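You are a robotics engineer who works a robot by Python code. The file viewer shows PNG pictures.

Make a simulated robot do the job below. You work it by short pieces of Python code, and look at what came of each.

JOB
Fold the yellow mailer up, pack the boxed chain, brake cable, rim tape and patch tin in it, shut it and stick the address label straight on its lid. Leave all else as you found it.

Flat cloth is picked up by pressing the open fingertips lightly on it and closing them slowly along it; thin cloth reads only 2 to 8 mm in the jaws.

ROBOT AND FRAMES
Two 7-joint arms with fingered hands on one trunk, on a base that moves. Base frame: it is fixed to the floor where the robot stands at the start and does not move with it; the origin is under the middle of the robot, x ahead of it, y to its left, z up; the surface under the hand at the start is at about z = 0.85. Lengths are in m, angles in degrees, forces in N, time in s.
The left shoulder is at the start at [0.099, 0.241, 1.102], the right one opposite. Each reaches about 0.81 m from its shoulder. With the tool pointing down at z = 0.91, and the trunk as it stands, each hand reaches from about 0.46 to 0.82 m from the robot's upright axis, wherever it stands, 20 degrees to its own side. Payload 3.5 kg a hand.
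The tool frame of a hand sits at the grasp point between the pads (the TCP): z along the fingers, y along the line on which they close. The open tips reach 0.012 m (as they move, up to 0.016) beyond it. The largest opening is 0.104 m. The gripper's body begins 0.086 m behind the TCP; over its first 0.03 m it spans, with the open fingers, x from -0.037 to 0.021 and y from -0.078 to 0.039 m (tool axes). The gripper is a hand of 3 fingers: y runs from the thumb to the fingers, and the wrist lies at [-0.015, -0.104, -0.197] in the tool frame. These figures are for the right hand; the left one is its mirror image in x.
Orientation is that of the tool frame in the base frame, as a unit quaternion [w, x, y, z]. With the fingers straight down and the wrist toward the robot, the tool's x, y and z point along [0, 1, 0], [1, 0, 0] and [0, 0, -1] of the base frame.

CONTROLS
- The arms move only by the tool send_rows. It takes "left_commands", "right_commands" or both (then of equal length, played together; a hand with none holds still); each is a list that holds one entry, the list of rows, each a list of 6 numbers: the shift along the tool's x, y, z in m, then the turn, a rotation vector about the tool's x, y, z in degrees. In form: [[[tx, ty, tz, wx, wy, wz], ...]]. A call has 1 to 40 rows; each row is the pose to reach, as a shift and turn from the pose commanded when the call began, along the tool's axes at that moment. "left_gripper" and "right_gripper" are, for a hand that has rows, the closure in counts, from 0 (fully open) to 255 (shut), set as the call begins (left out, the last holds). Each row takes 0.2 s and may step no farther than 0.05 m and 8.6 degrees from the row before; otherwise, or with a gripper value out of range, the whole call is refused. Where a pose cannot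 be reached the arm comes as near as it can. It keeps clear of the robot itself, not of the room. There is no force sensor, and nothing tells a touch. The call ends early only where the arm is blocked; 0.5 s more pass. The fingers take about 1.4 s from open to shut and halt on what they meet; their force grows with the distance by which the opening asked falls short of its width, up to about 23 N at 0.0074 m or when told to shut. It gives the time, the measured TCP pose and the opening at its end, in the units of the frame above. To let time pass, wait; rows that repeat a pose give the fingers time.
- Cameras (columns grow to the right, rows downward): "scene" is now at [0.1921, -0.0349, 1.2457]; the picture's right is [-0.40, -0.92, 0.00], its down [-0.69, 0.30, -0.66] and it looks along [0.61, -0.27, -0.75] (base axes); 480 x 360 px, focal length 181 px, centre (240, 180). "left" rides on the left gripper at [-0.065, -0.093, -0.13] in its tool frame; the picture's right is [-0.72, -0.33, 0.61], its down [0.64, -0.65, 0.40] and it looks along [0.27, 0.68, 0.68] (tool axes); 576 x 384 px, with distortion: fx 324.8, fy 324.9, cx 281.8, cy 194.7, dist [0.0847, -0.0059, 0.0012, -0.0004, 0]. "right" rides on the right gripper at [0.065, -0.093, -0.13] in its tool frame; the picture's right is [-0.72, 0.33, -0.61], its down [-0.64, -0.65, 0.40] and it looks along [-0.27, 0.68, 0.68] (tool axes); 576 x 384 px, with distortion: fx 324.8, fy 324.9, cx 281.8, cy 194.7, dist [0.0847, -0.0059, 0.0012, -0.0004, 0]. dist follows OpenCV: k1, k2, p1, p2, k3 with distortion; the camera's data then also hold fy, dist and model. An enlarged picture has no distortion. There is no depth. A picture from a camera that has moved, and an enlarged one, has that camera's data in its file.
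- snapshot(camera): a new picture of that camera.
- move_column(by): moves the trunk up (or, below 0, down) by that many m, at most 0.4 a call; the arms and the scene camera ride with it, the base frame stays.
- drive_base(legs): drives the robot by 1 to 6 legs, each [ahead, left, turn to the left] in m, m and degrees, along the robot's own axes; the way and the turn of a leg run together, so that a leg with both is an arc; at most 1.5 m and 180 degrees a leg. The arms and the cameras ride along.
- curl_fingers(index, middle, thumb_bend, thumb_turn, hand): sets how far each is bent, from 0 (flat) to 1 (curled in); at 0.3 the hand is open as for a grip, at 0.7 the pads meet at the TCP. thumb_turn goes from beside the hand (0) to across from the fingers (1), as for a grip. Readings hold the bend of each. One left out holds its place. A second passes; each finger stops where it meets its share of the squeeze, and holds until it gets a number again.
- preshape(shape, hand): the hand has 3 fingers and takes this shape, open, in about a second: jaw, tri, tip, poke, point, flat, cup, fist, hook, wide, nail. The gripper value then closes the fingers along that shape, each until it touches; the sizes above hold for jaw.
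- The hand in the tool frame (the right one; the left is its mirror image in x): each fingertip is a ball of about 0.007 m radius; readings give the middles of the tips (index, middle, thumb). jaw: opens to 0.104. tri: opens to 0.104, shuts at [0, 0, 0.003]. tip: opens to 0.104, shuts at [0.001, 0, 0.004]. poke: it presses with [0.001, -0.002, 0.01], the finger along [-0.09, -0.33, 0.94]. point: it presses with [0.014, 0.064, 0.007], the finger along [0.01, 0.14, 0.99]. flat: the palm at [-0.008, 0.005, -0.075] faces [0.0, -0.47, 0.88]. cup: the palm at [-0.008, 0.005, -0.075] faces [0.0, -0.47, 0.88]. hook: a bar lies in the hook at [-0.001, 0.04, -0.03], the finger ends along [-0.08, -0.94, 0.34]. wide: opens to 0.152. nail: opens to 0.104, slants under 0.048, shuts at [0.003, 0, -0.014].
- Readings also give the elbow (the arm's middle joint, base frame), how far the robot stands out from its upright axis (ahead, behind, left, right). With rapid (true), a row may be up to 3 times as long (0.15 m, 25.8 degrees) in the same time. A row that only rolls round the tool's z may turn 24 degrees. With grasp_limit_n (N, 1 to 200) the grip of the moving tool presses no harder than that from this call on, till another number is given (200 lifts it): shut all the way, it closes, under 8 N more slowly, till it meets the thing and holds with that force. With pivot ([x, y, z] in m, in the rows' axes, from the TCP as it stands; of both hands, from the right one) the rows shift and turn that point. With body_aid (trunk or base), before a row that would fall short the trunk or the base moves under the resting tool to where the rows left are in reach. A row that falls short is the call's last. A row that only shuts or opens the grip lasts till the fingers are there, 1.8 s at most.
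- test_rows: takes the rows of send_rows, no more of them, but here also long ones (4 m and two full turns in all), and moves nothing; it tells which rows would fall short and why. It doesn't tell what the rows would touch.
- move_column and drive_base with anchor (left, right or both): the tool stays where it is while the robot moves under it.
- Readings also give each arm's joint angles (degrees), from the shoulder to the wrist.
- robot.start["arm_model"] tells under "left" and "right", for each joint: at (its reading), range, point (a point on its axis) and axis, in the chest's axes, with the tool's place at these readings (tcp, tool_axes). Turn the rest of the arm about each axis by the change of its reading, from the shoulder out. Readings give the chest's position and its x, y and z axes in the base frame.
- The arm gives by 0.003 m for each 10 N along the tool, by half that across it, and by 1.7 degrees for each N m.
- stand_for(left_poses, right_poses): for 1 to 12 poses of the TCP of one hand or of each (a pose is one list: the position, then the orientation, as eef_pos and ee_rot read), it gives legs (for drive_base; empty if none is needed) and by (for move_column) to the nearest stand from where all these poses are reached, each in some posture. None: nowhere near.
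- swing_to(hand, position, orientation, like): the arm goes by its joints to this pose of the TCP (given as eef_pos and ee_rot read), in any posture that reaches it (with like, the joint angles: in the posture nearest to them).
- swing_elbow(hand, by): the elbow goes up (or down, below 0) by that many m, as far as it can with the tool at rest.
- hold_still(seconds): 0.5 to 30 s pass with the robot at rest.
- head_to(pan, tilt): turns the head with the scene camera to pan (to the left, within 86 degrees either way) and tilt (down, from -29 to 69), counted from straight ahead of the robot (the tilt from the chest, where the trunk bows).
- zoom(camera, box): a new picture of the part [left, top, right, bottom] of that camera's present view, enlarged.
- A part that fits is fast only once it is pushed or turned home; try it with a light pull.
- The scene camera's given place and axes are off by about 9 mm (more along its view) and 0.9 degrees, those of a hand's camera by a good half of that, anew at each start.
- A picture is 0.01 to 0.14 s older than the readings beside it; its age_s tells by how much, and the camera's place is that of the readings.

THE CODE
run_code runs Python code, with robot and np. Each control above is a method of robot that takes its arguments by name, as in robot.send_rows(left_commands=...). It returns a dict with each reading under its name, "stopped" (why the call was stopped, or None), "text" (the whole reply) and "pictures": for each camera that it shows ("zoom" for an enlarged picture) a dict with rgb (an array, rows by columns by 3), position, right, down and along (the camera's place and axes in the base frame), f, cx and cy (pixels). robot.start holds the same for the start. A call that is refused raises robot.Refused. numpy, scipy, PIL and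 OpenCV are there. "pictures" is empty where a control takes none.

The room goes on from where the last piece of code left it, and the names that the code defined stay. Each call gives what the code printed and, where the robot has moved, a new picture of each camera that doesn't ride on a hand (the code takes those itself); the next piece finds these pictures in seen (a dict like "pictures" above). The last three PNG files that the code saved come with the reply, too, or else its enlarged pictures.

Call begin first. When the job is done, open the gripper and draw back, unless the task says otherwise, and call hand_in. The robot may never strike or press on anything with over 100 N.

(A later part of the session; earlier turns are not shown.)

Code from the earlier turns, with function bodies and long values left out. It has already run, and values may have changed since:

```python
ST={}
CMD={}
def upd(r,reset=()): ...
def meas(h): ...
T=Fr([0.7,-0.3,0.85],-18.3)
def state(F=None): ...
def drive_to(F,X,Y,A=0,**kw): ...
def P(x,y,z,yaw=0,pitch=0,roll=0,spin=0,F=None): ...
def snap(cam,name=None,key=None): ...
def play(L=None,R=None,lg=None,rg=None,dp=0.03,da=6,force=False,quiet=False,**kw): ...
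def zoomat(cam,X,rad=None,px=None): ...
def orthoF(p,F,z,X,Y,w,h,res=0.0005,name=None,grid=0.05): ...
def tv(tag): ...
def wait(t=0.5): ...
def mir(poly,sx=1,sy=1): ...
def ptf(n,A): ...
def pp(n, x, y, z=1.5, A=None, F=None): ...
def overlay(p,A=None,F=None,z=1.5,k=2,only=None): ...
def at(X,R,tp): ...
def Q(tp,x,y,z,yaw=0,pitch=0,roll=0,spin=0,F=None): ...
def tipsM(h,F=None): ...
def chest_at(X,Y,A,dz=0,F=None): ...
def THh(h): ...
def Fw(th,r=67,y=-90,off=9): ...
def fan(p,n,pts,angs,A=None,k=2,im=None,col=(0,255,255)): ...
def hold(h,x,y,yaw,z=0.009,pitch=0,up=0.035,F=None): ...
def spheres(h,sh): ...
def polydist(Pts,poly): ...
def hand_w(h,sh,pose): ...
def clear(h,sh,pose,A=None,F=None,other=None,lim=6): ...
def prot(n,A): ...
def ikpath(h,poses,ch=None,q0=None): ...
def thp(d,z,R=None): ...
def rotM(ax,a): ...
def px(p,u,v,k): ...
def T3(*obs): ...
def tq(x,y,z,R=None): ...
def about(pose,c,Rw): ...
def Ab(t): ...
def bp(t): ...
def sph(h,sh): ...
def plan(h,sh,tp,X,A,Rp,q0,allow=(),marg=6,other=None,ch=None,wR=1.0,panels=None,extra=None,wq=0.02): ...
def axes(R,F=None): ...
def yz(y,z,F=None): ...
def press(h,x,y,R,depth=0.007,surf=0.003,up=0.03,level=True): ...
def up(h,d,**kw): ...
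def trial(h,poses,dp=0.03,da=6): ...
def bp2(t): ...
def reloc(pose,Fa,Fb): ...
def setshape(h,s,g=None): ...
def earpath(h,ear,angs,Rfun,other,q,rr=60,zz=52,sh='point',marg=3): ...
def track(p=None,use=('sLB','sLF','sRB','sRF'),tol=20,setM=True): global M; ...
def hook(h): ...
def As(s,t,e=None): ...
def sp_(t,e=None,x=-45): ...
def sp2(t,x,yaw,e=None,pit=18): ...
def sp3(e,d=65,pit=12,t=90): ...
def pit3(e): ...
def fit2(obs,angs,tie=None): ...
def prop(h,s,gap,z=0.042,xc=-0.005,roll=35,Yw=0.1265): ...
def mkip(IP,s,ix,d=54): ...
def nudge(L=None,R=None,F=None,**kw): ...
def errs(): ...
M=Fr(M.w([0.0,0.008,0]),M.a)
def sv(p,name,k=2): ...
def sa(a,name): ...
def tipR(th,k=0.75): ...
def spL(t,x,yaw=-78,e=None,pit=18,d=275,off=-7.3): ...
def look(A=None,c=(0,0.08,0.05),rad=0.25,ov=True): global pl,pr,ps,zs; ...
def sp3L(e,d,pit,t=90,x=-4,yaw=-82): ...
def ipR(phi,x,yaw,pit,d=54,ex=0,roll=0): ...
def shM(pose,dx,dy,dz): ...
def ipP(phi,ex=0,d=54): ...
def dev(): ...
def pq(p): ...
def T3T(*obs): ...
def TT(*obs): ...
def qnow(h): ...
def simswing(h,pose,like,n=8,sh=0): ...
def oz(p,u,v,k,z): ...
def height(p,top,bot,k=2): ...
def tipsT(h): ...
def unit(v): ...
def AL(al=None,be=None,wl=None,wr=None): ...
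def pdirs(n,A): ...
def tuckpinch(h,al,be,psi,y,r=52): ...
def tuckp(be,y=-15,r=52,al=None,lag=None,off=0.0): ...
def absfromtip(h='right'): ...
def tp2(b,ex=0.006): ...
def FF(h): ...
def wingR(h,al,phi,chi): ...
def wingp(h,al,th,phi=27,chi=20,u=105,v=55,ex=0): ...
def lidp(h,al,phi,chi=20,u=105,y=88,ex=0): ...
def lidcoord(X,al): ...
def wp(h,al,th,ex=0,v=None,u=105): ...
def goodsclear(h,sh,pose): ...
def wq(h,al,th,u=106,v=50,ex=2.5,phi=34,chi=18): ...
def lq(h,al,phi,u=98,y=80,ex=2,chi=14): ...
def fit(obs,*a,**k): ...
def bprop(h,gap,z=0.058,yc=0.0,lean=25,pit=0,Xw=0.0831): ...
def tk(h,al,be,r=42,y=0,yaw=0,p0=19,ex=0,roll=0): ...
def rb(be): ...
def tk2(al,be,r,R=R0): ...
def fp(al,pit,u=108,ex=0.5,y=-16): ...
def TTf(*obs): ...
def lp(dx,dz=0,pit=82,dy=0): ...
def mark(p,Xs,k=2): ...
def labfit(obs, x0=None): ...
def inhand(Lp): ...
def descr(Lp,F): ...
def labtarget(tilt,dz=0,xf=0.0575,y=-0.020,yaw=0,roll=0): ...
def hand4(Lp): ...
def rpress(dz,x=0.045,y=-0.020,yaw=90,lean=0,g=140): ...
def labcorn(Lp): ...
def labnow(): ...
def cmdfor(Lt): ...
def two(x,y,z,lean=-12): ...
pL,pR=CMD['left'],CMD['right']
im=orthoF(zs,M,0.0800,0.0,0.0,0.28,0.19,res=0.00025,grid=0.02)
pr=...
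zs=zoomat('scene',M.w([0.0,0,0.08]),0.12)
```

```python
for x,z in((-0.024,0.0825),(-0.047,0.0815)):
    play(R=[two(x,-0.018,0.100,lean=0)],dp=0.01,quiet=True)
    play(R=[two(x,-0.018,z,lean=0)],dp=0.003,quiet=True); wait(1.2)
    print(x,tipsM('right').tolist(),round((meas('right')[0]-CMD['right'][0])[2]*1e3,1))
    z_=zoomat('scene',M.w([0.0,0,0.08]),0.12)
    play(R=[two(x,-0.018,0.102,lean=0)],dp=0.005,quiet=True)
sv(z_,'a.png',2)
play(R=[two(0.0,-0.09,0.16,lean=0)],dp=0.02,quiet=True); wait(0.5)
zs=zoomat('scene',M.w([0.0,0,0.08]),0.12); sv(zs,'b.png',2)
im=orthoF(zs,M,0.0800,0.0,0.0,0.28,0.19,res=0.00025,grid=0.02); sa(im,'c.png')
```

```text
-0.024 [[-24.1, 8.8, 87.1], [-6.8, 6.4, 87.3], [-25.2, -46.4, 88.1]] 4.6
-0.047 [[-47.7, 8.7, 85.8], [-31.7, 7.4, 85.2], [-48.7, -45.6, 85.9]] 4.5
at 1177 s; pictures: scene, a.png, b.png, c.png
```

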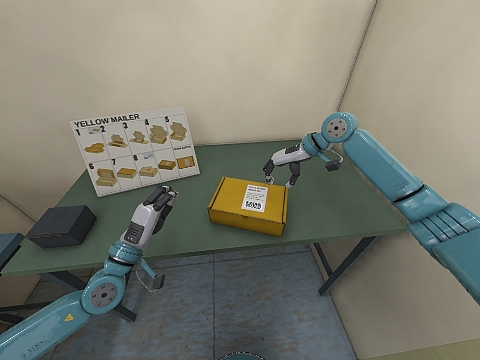

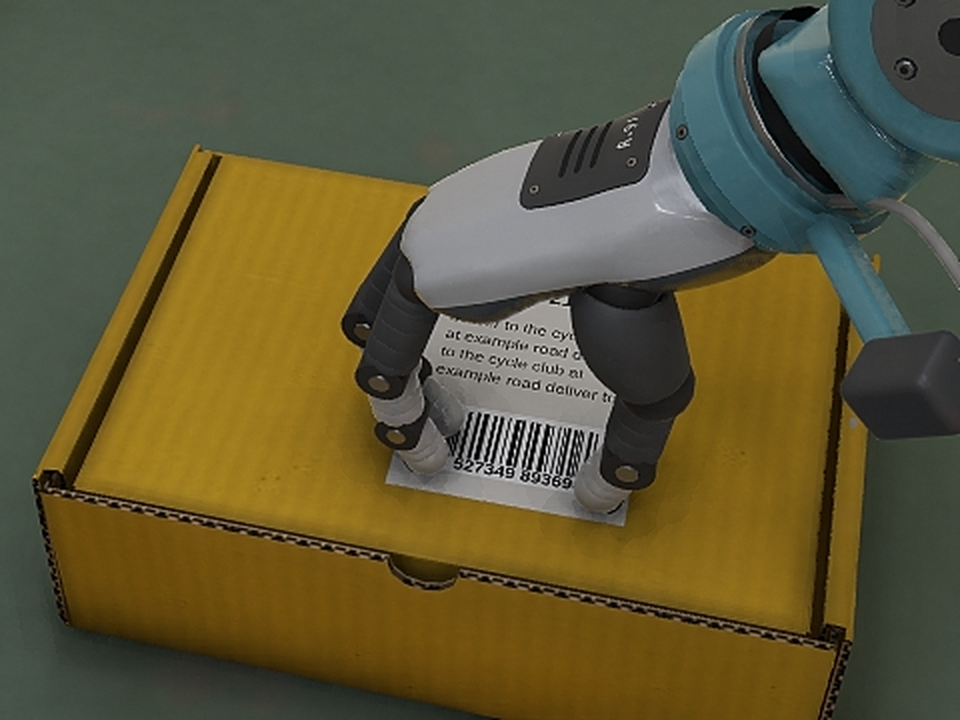

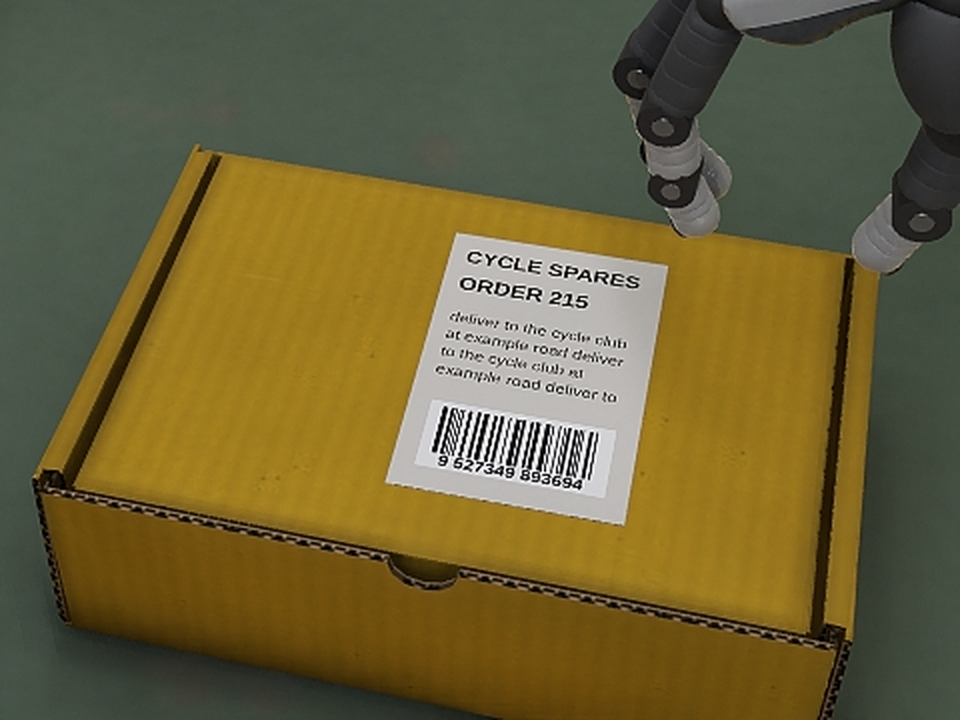

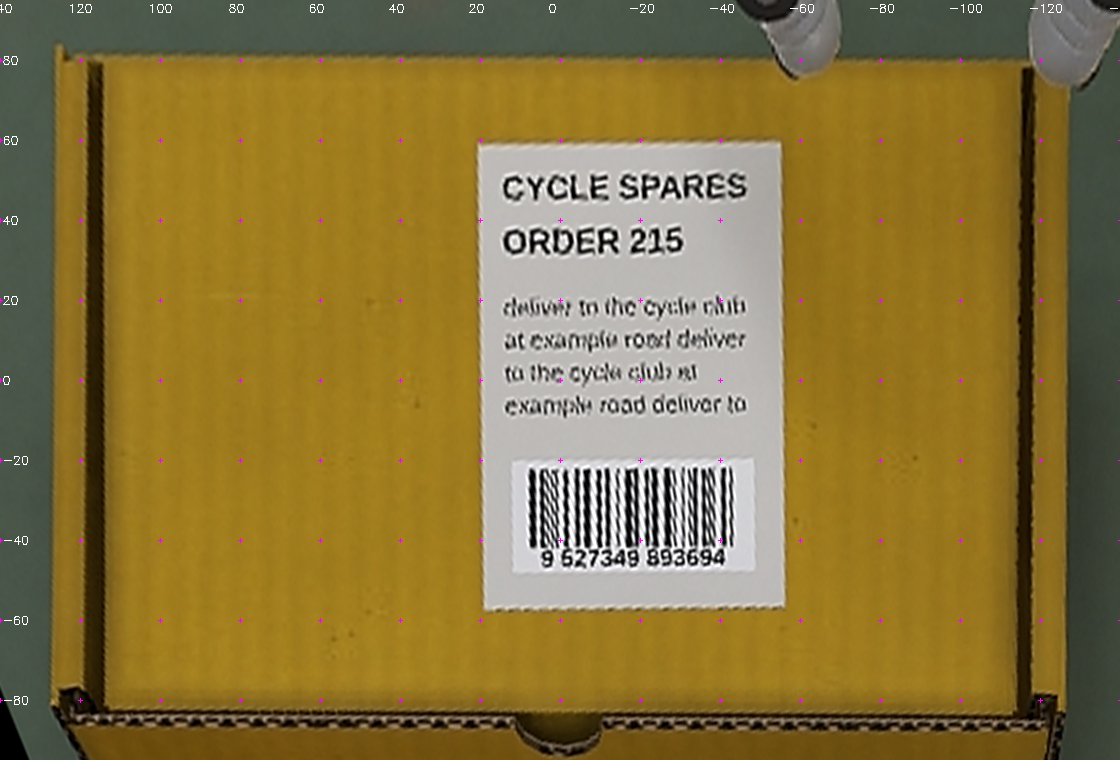

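```python
im0=im.copy()
play(R=[two(0.0,-0.016,0.102,lean=-10)],dp=0.015,quiet=True)
play(R=[two(0.0,-0.016,0.0865,lean=-10)],dp=0.002,quiet=True); wait(0.5)
print(tipsM('right').tolist(),(M.R.T@(meas('right')[0]-CMD['right'][0])*1e3).round(1))
pa=snap('right')
nudge(R=[0,-7,0],dp=0.001); wait(0.5)
print(tipsM('right').tolist(),(M.R.T@(meas('right')[0]-CMD['right'][0])*1e3).round(1))
pb=snap('right')
up('right',0.015,dp=0.004,quiet=True)
play(R=[two(0.0,-0.09,0.17,lean=0)],dp=0.02,quiet=True); wait(0.5)
zs=zoomat('scene',M.w([0.0,0,0.08]),0.12)
im=orthoF(zs,M,0.0800,0.0,0.0,0.28,0.19,res=0.00025,grid=0.02); sa(im,'a.png')
sa(np.clip(128+2*(im.astype(int)-im0.astype(int)),0,255),'b.png')
```

```text
[[-0.6, 9.9, 88.0], [15.4, 8.7, 90.1], [-0.6, -43.7, 88.2]] [-0.5 -0.9  1.6]
[[-0.2, 4.0, 89.6], [15.7, 2.8, 91.7], [0.1, -50.5, 89.1]] [-0.2  0.2  3.1]
at 1186 s; pictures: scene, a.png, b.png
```

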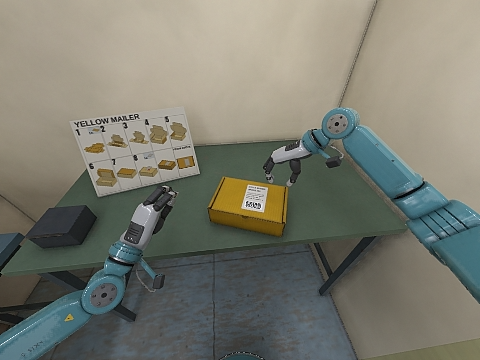

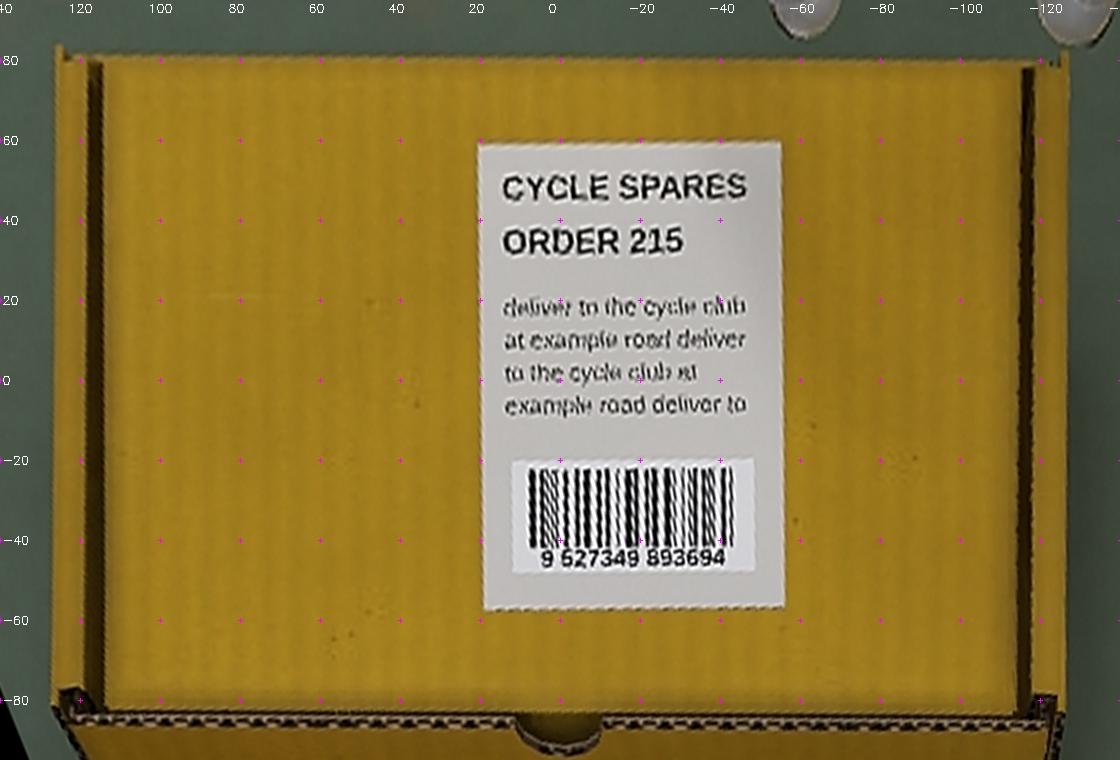

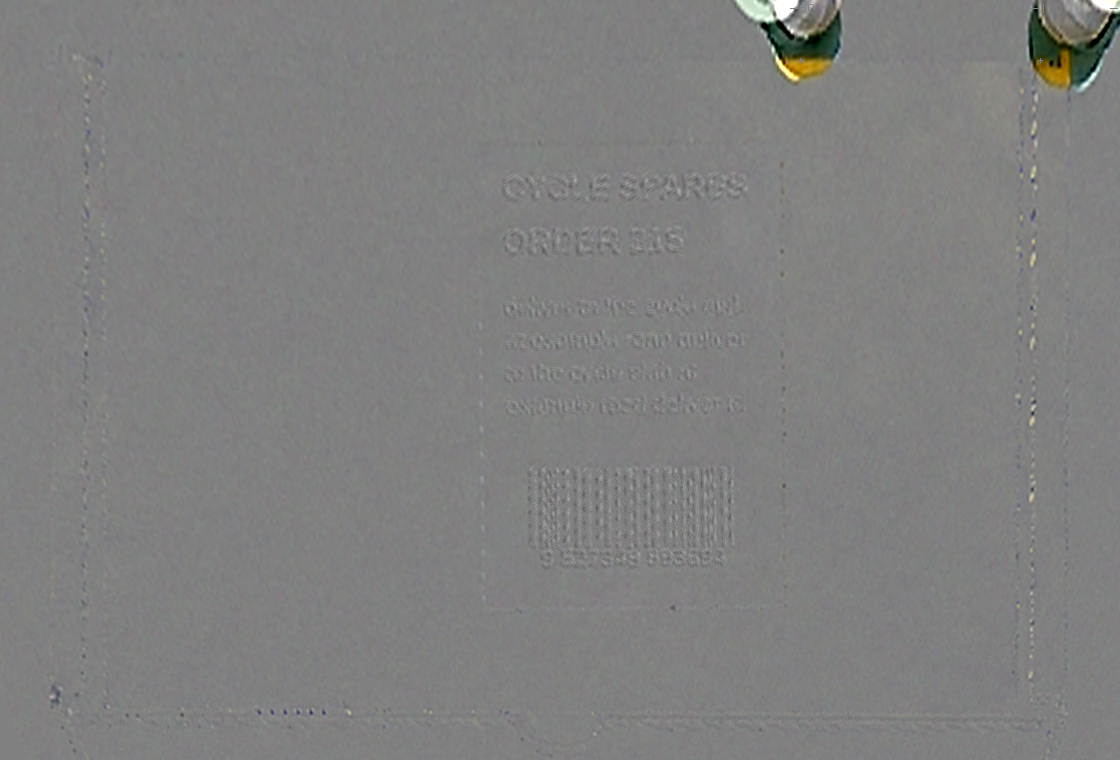

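```python
play(R=[two(-0.005,-0.018,0.102,lean=-10)],dp=0.015,quiet=True)
play(R=[two(-0.005,-0.018,0.0835,lean=-10)],dp=0.002,quiet=True); wait(0.5)
print(tipsM('right').tolist(),(M.R.T@(meas('right')[0]-CMD['right'][0])*1e3).round(1))
nudge(R=[18,0,0],dp=0.0015); wait(0.5)
print(tipsM('right').tolist(),(M.R.T@(meas('right')[0]-CMD['right'][0])*1e3).round(1))
p_=meas('right')[0]; c_,R_=CMD['right']; play(R=[(np.r_[p_[:2],c_[2]+0.003],R_),(np.r_[p_[:2],c_[2]+0.02],R_)],dp=0.004,quiet=True)
play(R=[two(0.0,-0.11,0.18,lean=0)],dp=0.02,quiet=True); wait(0.5)
zs=zoomat('scene',M.w([0.0,0,0.08]),0.13)
im=orthoF(zs,M,0.0800,0.0,0.0,0.28,0.21,res=0.00025,grid=0.02); sa(im,'a.png')
```

```text
[[-5.3, 8.0, 87.5], [11.4, 7.1, 92.2], [-4.3, -43.8, 89.6]] [0.1 0.7 4.6]
[[10.6, 9.0, 87.0], [27.2, 7.8, 89.3], [11.8, -44.7, 87.9]] [-2.   1.   3.8]
at 1198 s; pictures: scene, a.png
```

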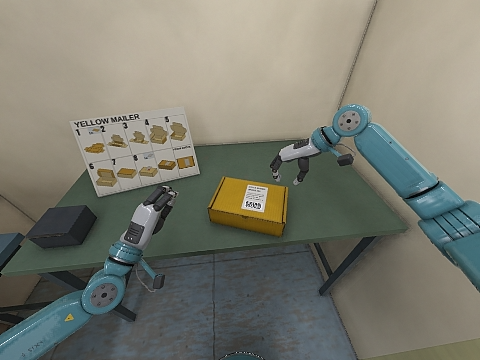

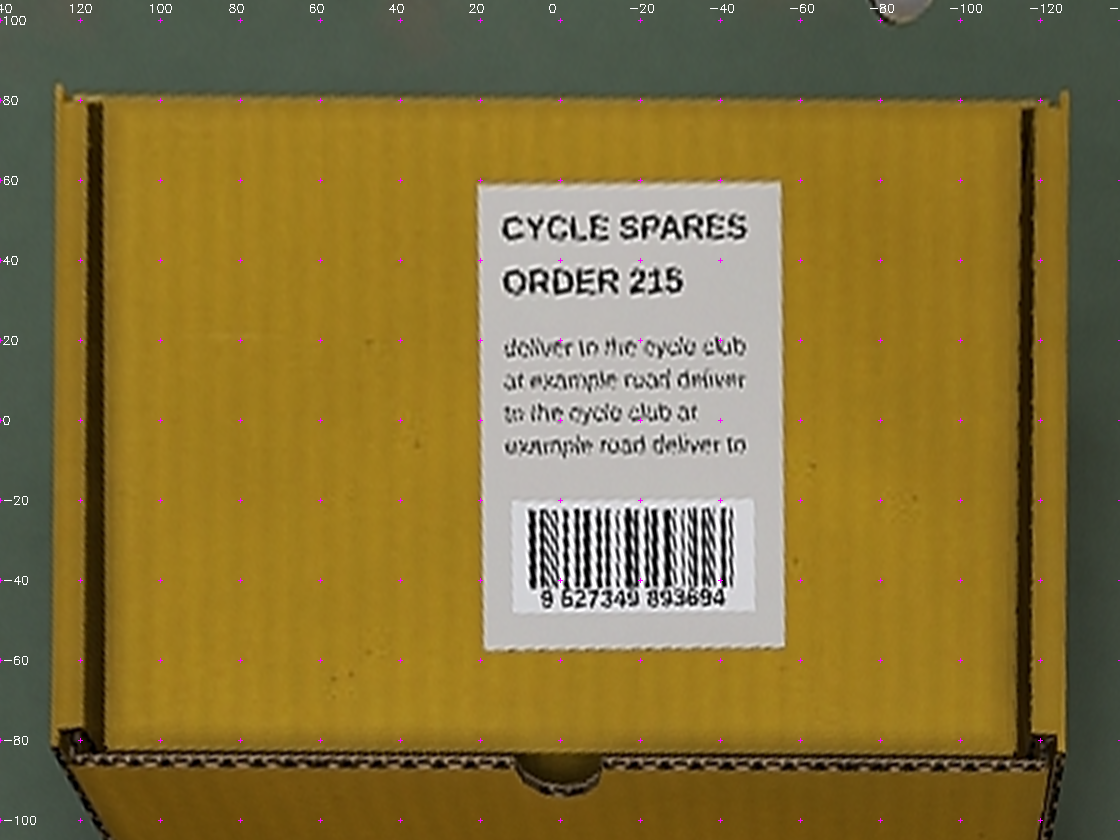

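```python
play(R=[two(0.0,-0.018,0.105,lean=0)],dp=0.015,quiet=True)
for z in(0.084,0.081,0.078):
    play(R=[two(0.0,-0.018,z,lean=0)],dp=0.003,quiet=True); wait(0.5)
    print(z,tipsM('right').tolist(),(M.R.T@(meas('right')[0]-CMD['right'][0])*1e3).round(1),ST['right_fingertips'])
wait(1.5)
z_=zoomat('scene',M.w([0.0,0,0.08]),0.12); sv(z_,'a.png',2)
play(R=[two(0.0,-0.018,0.105,lean=0)],dp=0.004,quiet=True); wait(0.5)
z_=zoomat('scene',M.w([0.0,0,0.08]),0.12); sv(z_,'b.png',2)
```

```text
0.084 [[-1.2, 7.7, 88.5], [15.5, 6.5, 88.0], [-1.2, -45.0, 88.7]] [-1.2 -0.6  4.6] [[0.0064, 0.0249, 0.004], [-0.0103, 0.0257, 0.0045], [0.0002, -0.0274, 0.003]]
0.081 [[-0.6, 8.8, 88.3], [17.3, 7.8, 88.0], [-0.7, -44.3, 88.1]] [-0.7  0.5  7.4] [[0.0064, 0.0249, 0.004], [-0.0115, 0.026, 0.0043], [0.0002, -0.0278, 0.0034]]
0.078 [[-0.1, 11.4, 87.7], [17.0, 9.0, 88.5], [-0.6, -43.8, 88.4]] [-0.6  0.7 10.3] [[0.0062, 0.0271, 0.0045], [-0.0111, 0.0267, 0.0037], [0.0002, -0.0278, 0.0034]]
at 1209 s; pictures: scene, a.png, b.png
```

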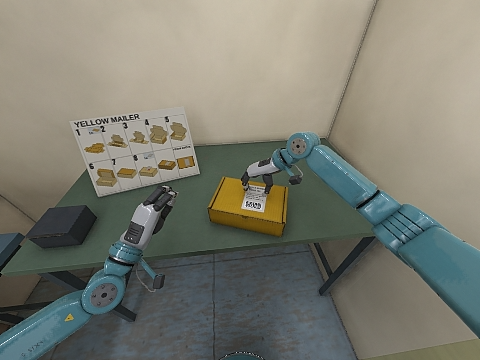

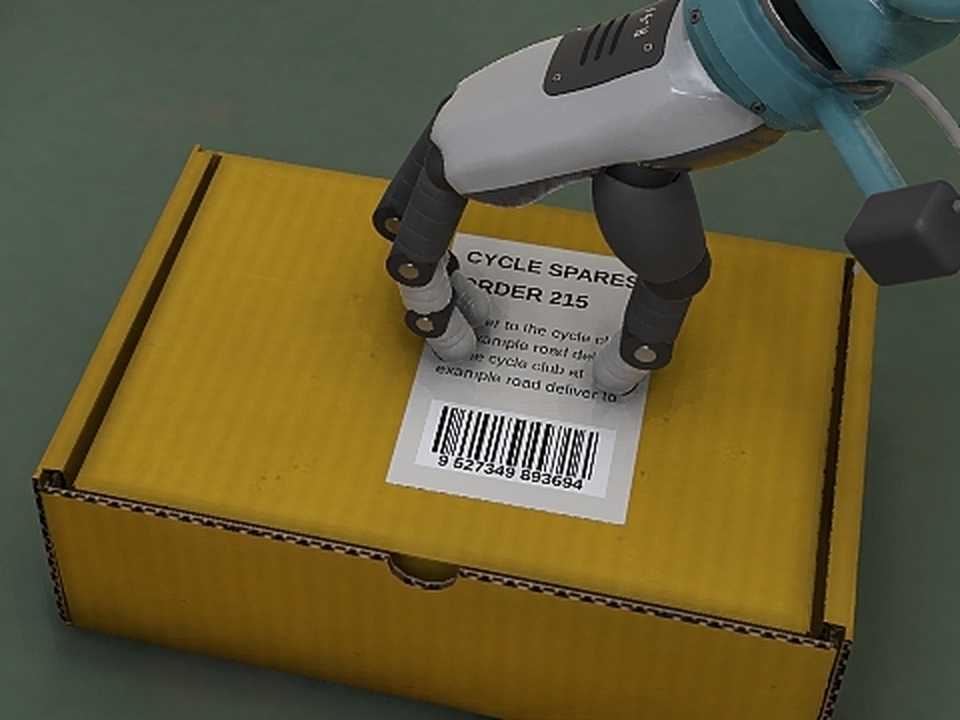

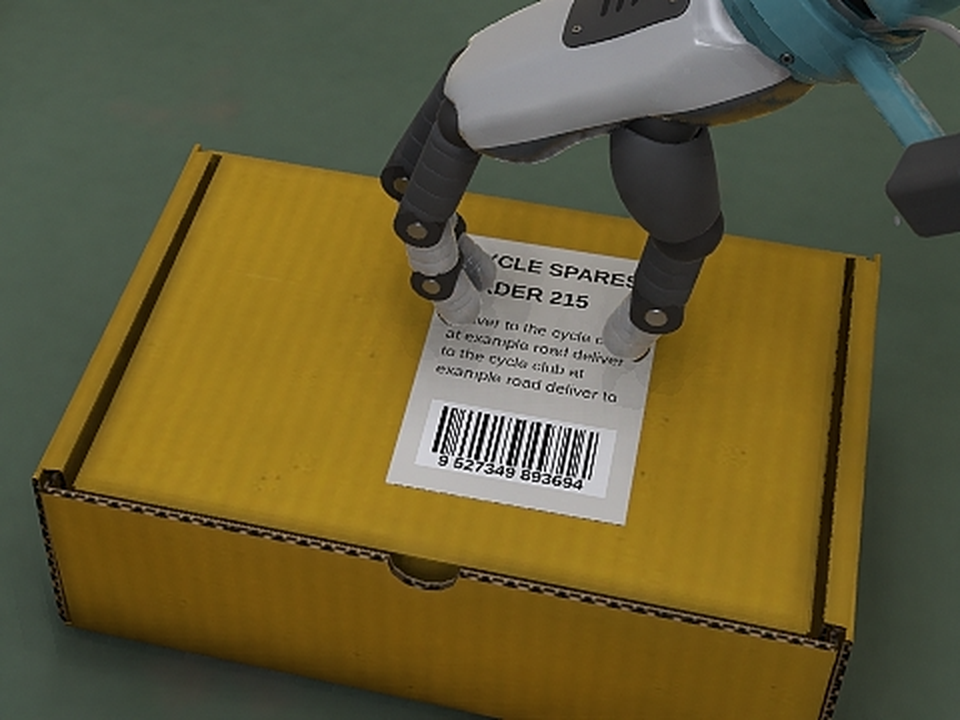

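```python
for x,z in((0.034,0.079),(-0.044,0.0765)):
    play(R=[two(x,-0.018,0.103,lean=0)],dp=0.012,quiet=True)
    play(R=[two(x,-0.018,z,lean=0)],dp=0.003,quiet=True); wait(1.5)
    print(x,tipsM('right').tolist(),round((meas('right')[0]-CMD['right'][0])[2]*1e3,1))
    play(R=[two(x,-0.018,0.104,lean=0)],dp=0.004,quiet=True)
play(R=[two(-0.03,-0.10,0.18,lean=0)],dp=0.02,quiet=True)
play(R=[P(-0.22,-0.33,0.24,50,10,0)],L=[shM(CMD['left'],-0.03,0.03,0.03)],lg=0,rg=0,quiet=True); wait(1.0)
state()
zs=zoomat('scene',M.w([0.0,0,0.05]),0.14); sv(zs,'a.png',2); pr=snap('right'); sv(pr,'b.png',2)
```

```text
0.034 [[33.3, 9.0, 87.5], [50.5, 7.3, 87.4], [33.6, -47.1, 88.5]] 8.8
-0.044 [[-44.6, 8.9, 85.4], [-28.2, 6.6, 85.7], [-46.1, -46.2, 86.1]] 9.1
t 1226.1 base [-0.6671 -0.0129] -1.7 chest [-0.6288 -0.0118  0.3906]
left [-0.1974  0.1468  0.2282] y [ 0.13 -0.26  0.96] z [ 0.89 -0.39 -0.23] gap 0.0989 jaw q [12.0, 59.5, -42.7, 127.4, -96.2, -36.9, 125.7] elb [-0.56  0.48  0.22]
right [-0.2195 -0.3324  0.2398] y [0.63 0.76 0.17] z [ 0.11  0.13 -0.99] gap 0.0985 jaw q [38.0, 67.7, -13.4, 111.1, 97.0, -72.2, -23.0] elb [-0.54 -0.53  0.3 ]
at 1226 s; pictures: scene, a.png, b.png
```

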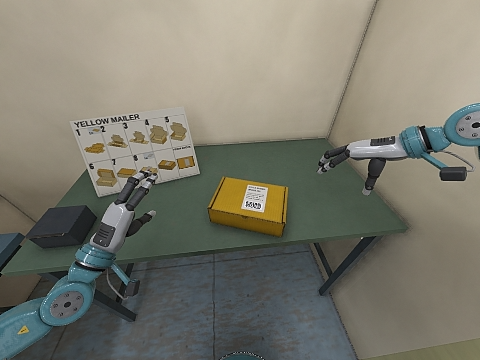

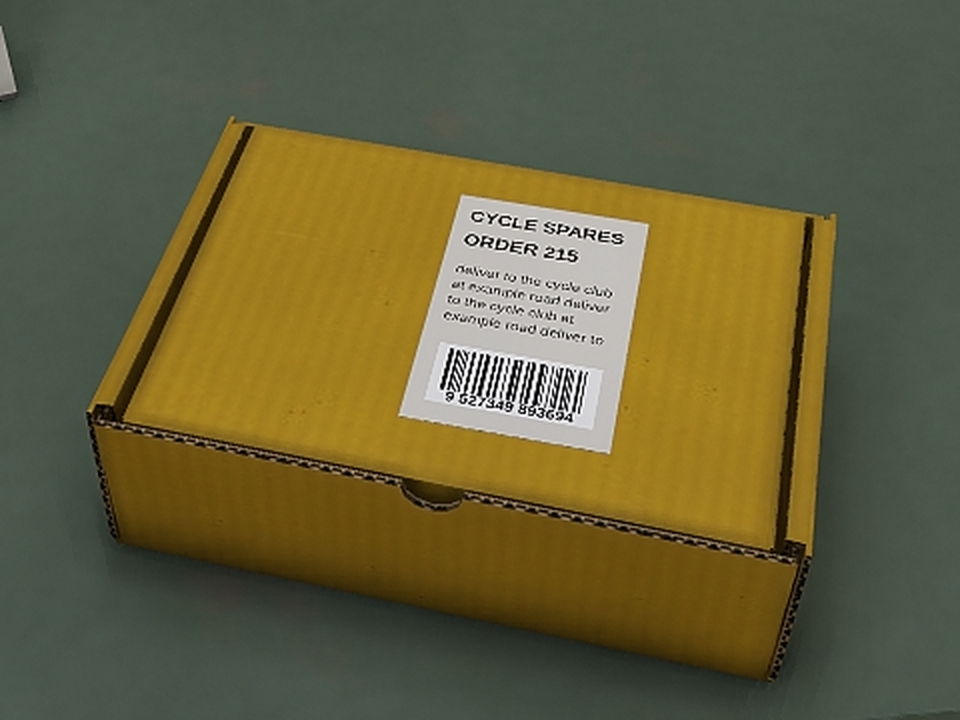

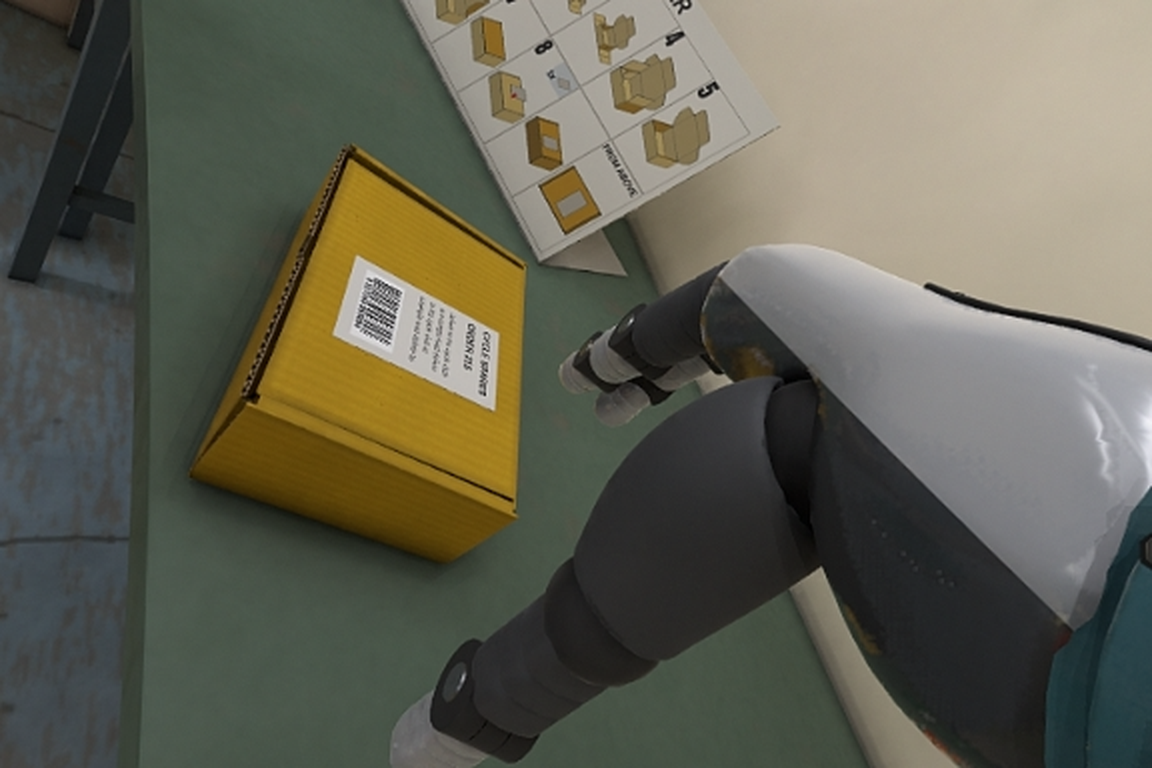

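```python
r=drive_to(T,-0.77,0.05,0); print(r['stopped'])
upd(robot.hold_still(seconds=20)); state()
zs=zoomat('scene',M.w([0.0,0,0.05]),0.14); sa(overlay(zs,only=['lid','F']),'a.png')
ps=snap('scene')
XS=[T.w(c) for c in([-0.052,0.4426,0.0707],[-0.1594,0.4445,0],[0.15,0.075,0],[0.087,0.49,0],[0.274,0.105,0.27],[0.21,0.52,0.26])]
sa(mark(ps,XS,2),'b.png')
s0=robot.start['pictures']['scene']; sv(s0,'c.png',2)
```

```text
None
t 1248.0 base [-0.7676  0.0521] 0.2 chest [-0.7309  0.0507  0.3902]
left [-0.3041  0.2234  0.2266] y [ 0.14 -0.26  0.96] z [ 0.9  -0.36 -0.23] gap 0.0989 jaw q [11.9, 59.7, -42.7, 127.5, -96.2, -37.0, 125.8] elb [-0.67  0.54  0.22]
right [-0.3117 -0.2576  0.2392] y [0.61 0.77 0.17] z [ 0.11  0.13 -0.99] gap 0.0985 jaw q [37.9, 67.7, -13.3, 111.1, 97.0, -72.2, -23.0] elb [-0.62 -0.46  0.3 ]
at 1248 s; pictures: scene, a.png, b.png, c.png
```

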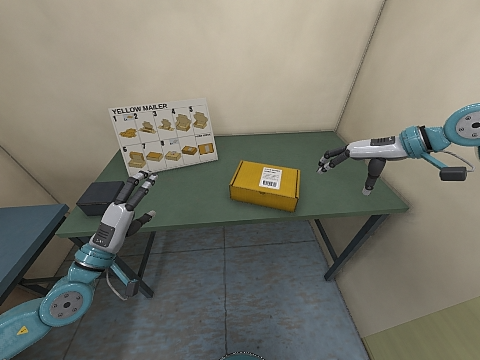

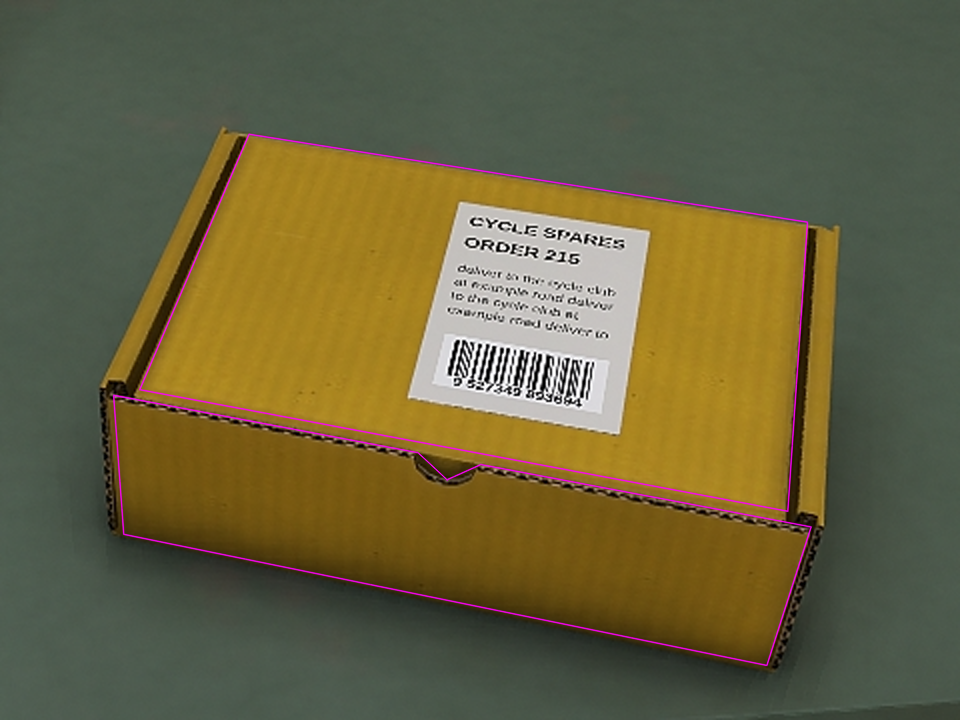

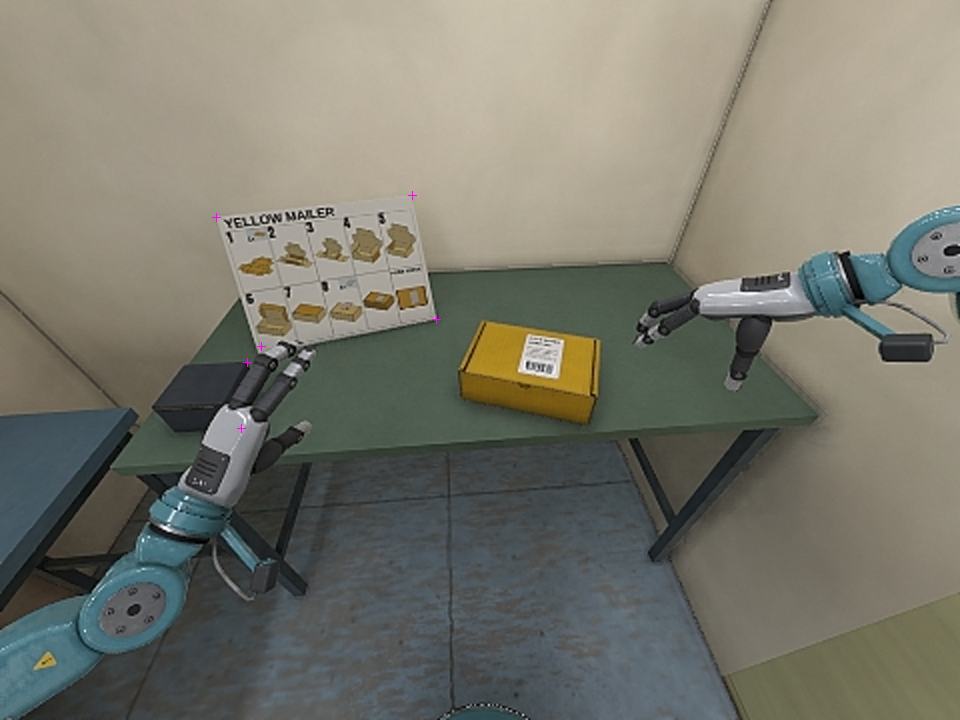

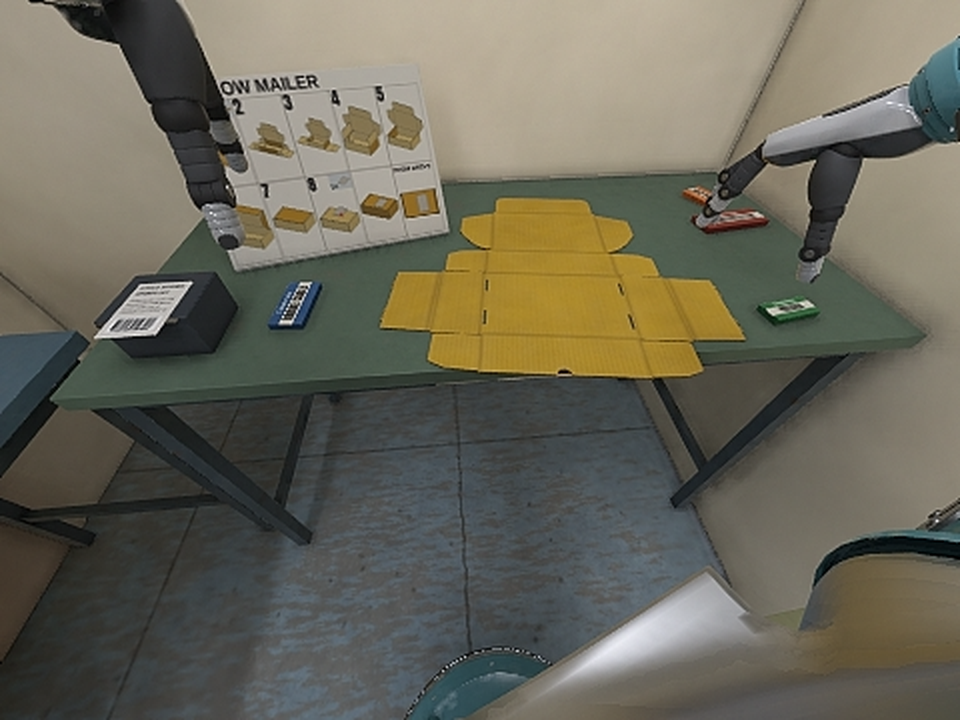

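Request:
hand_in()

```text
Handed in.
```

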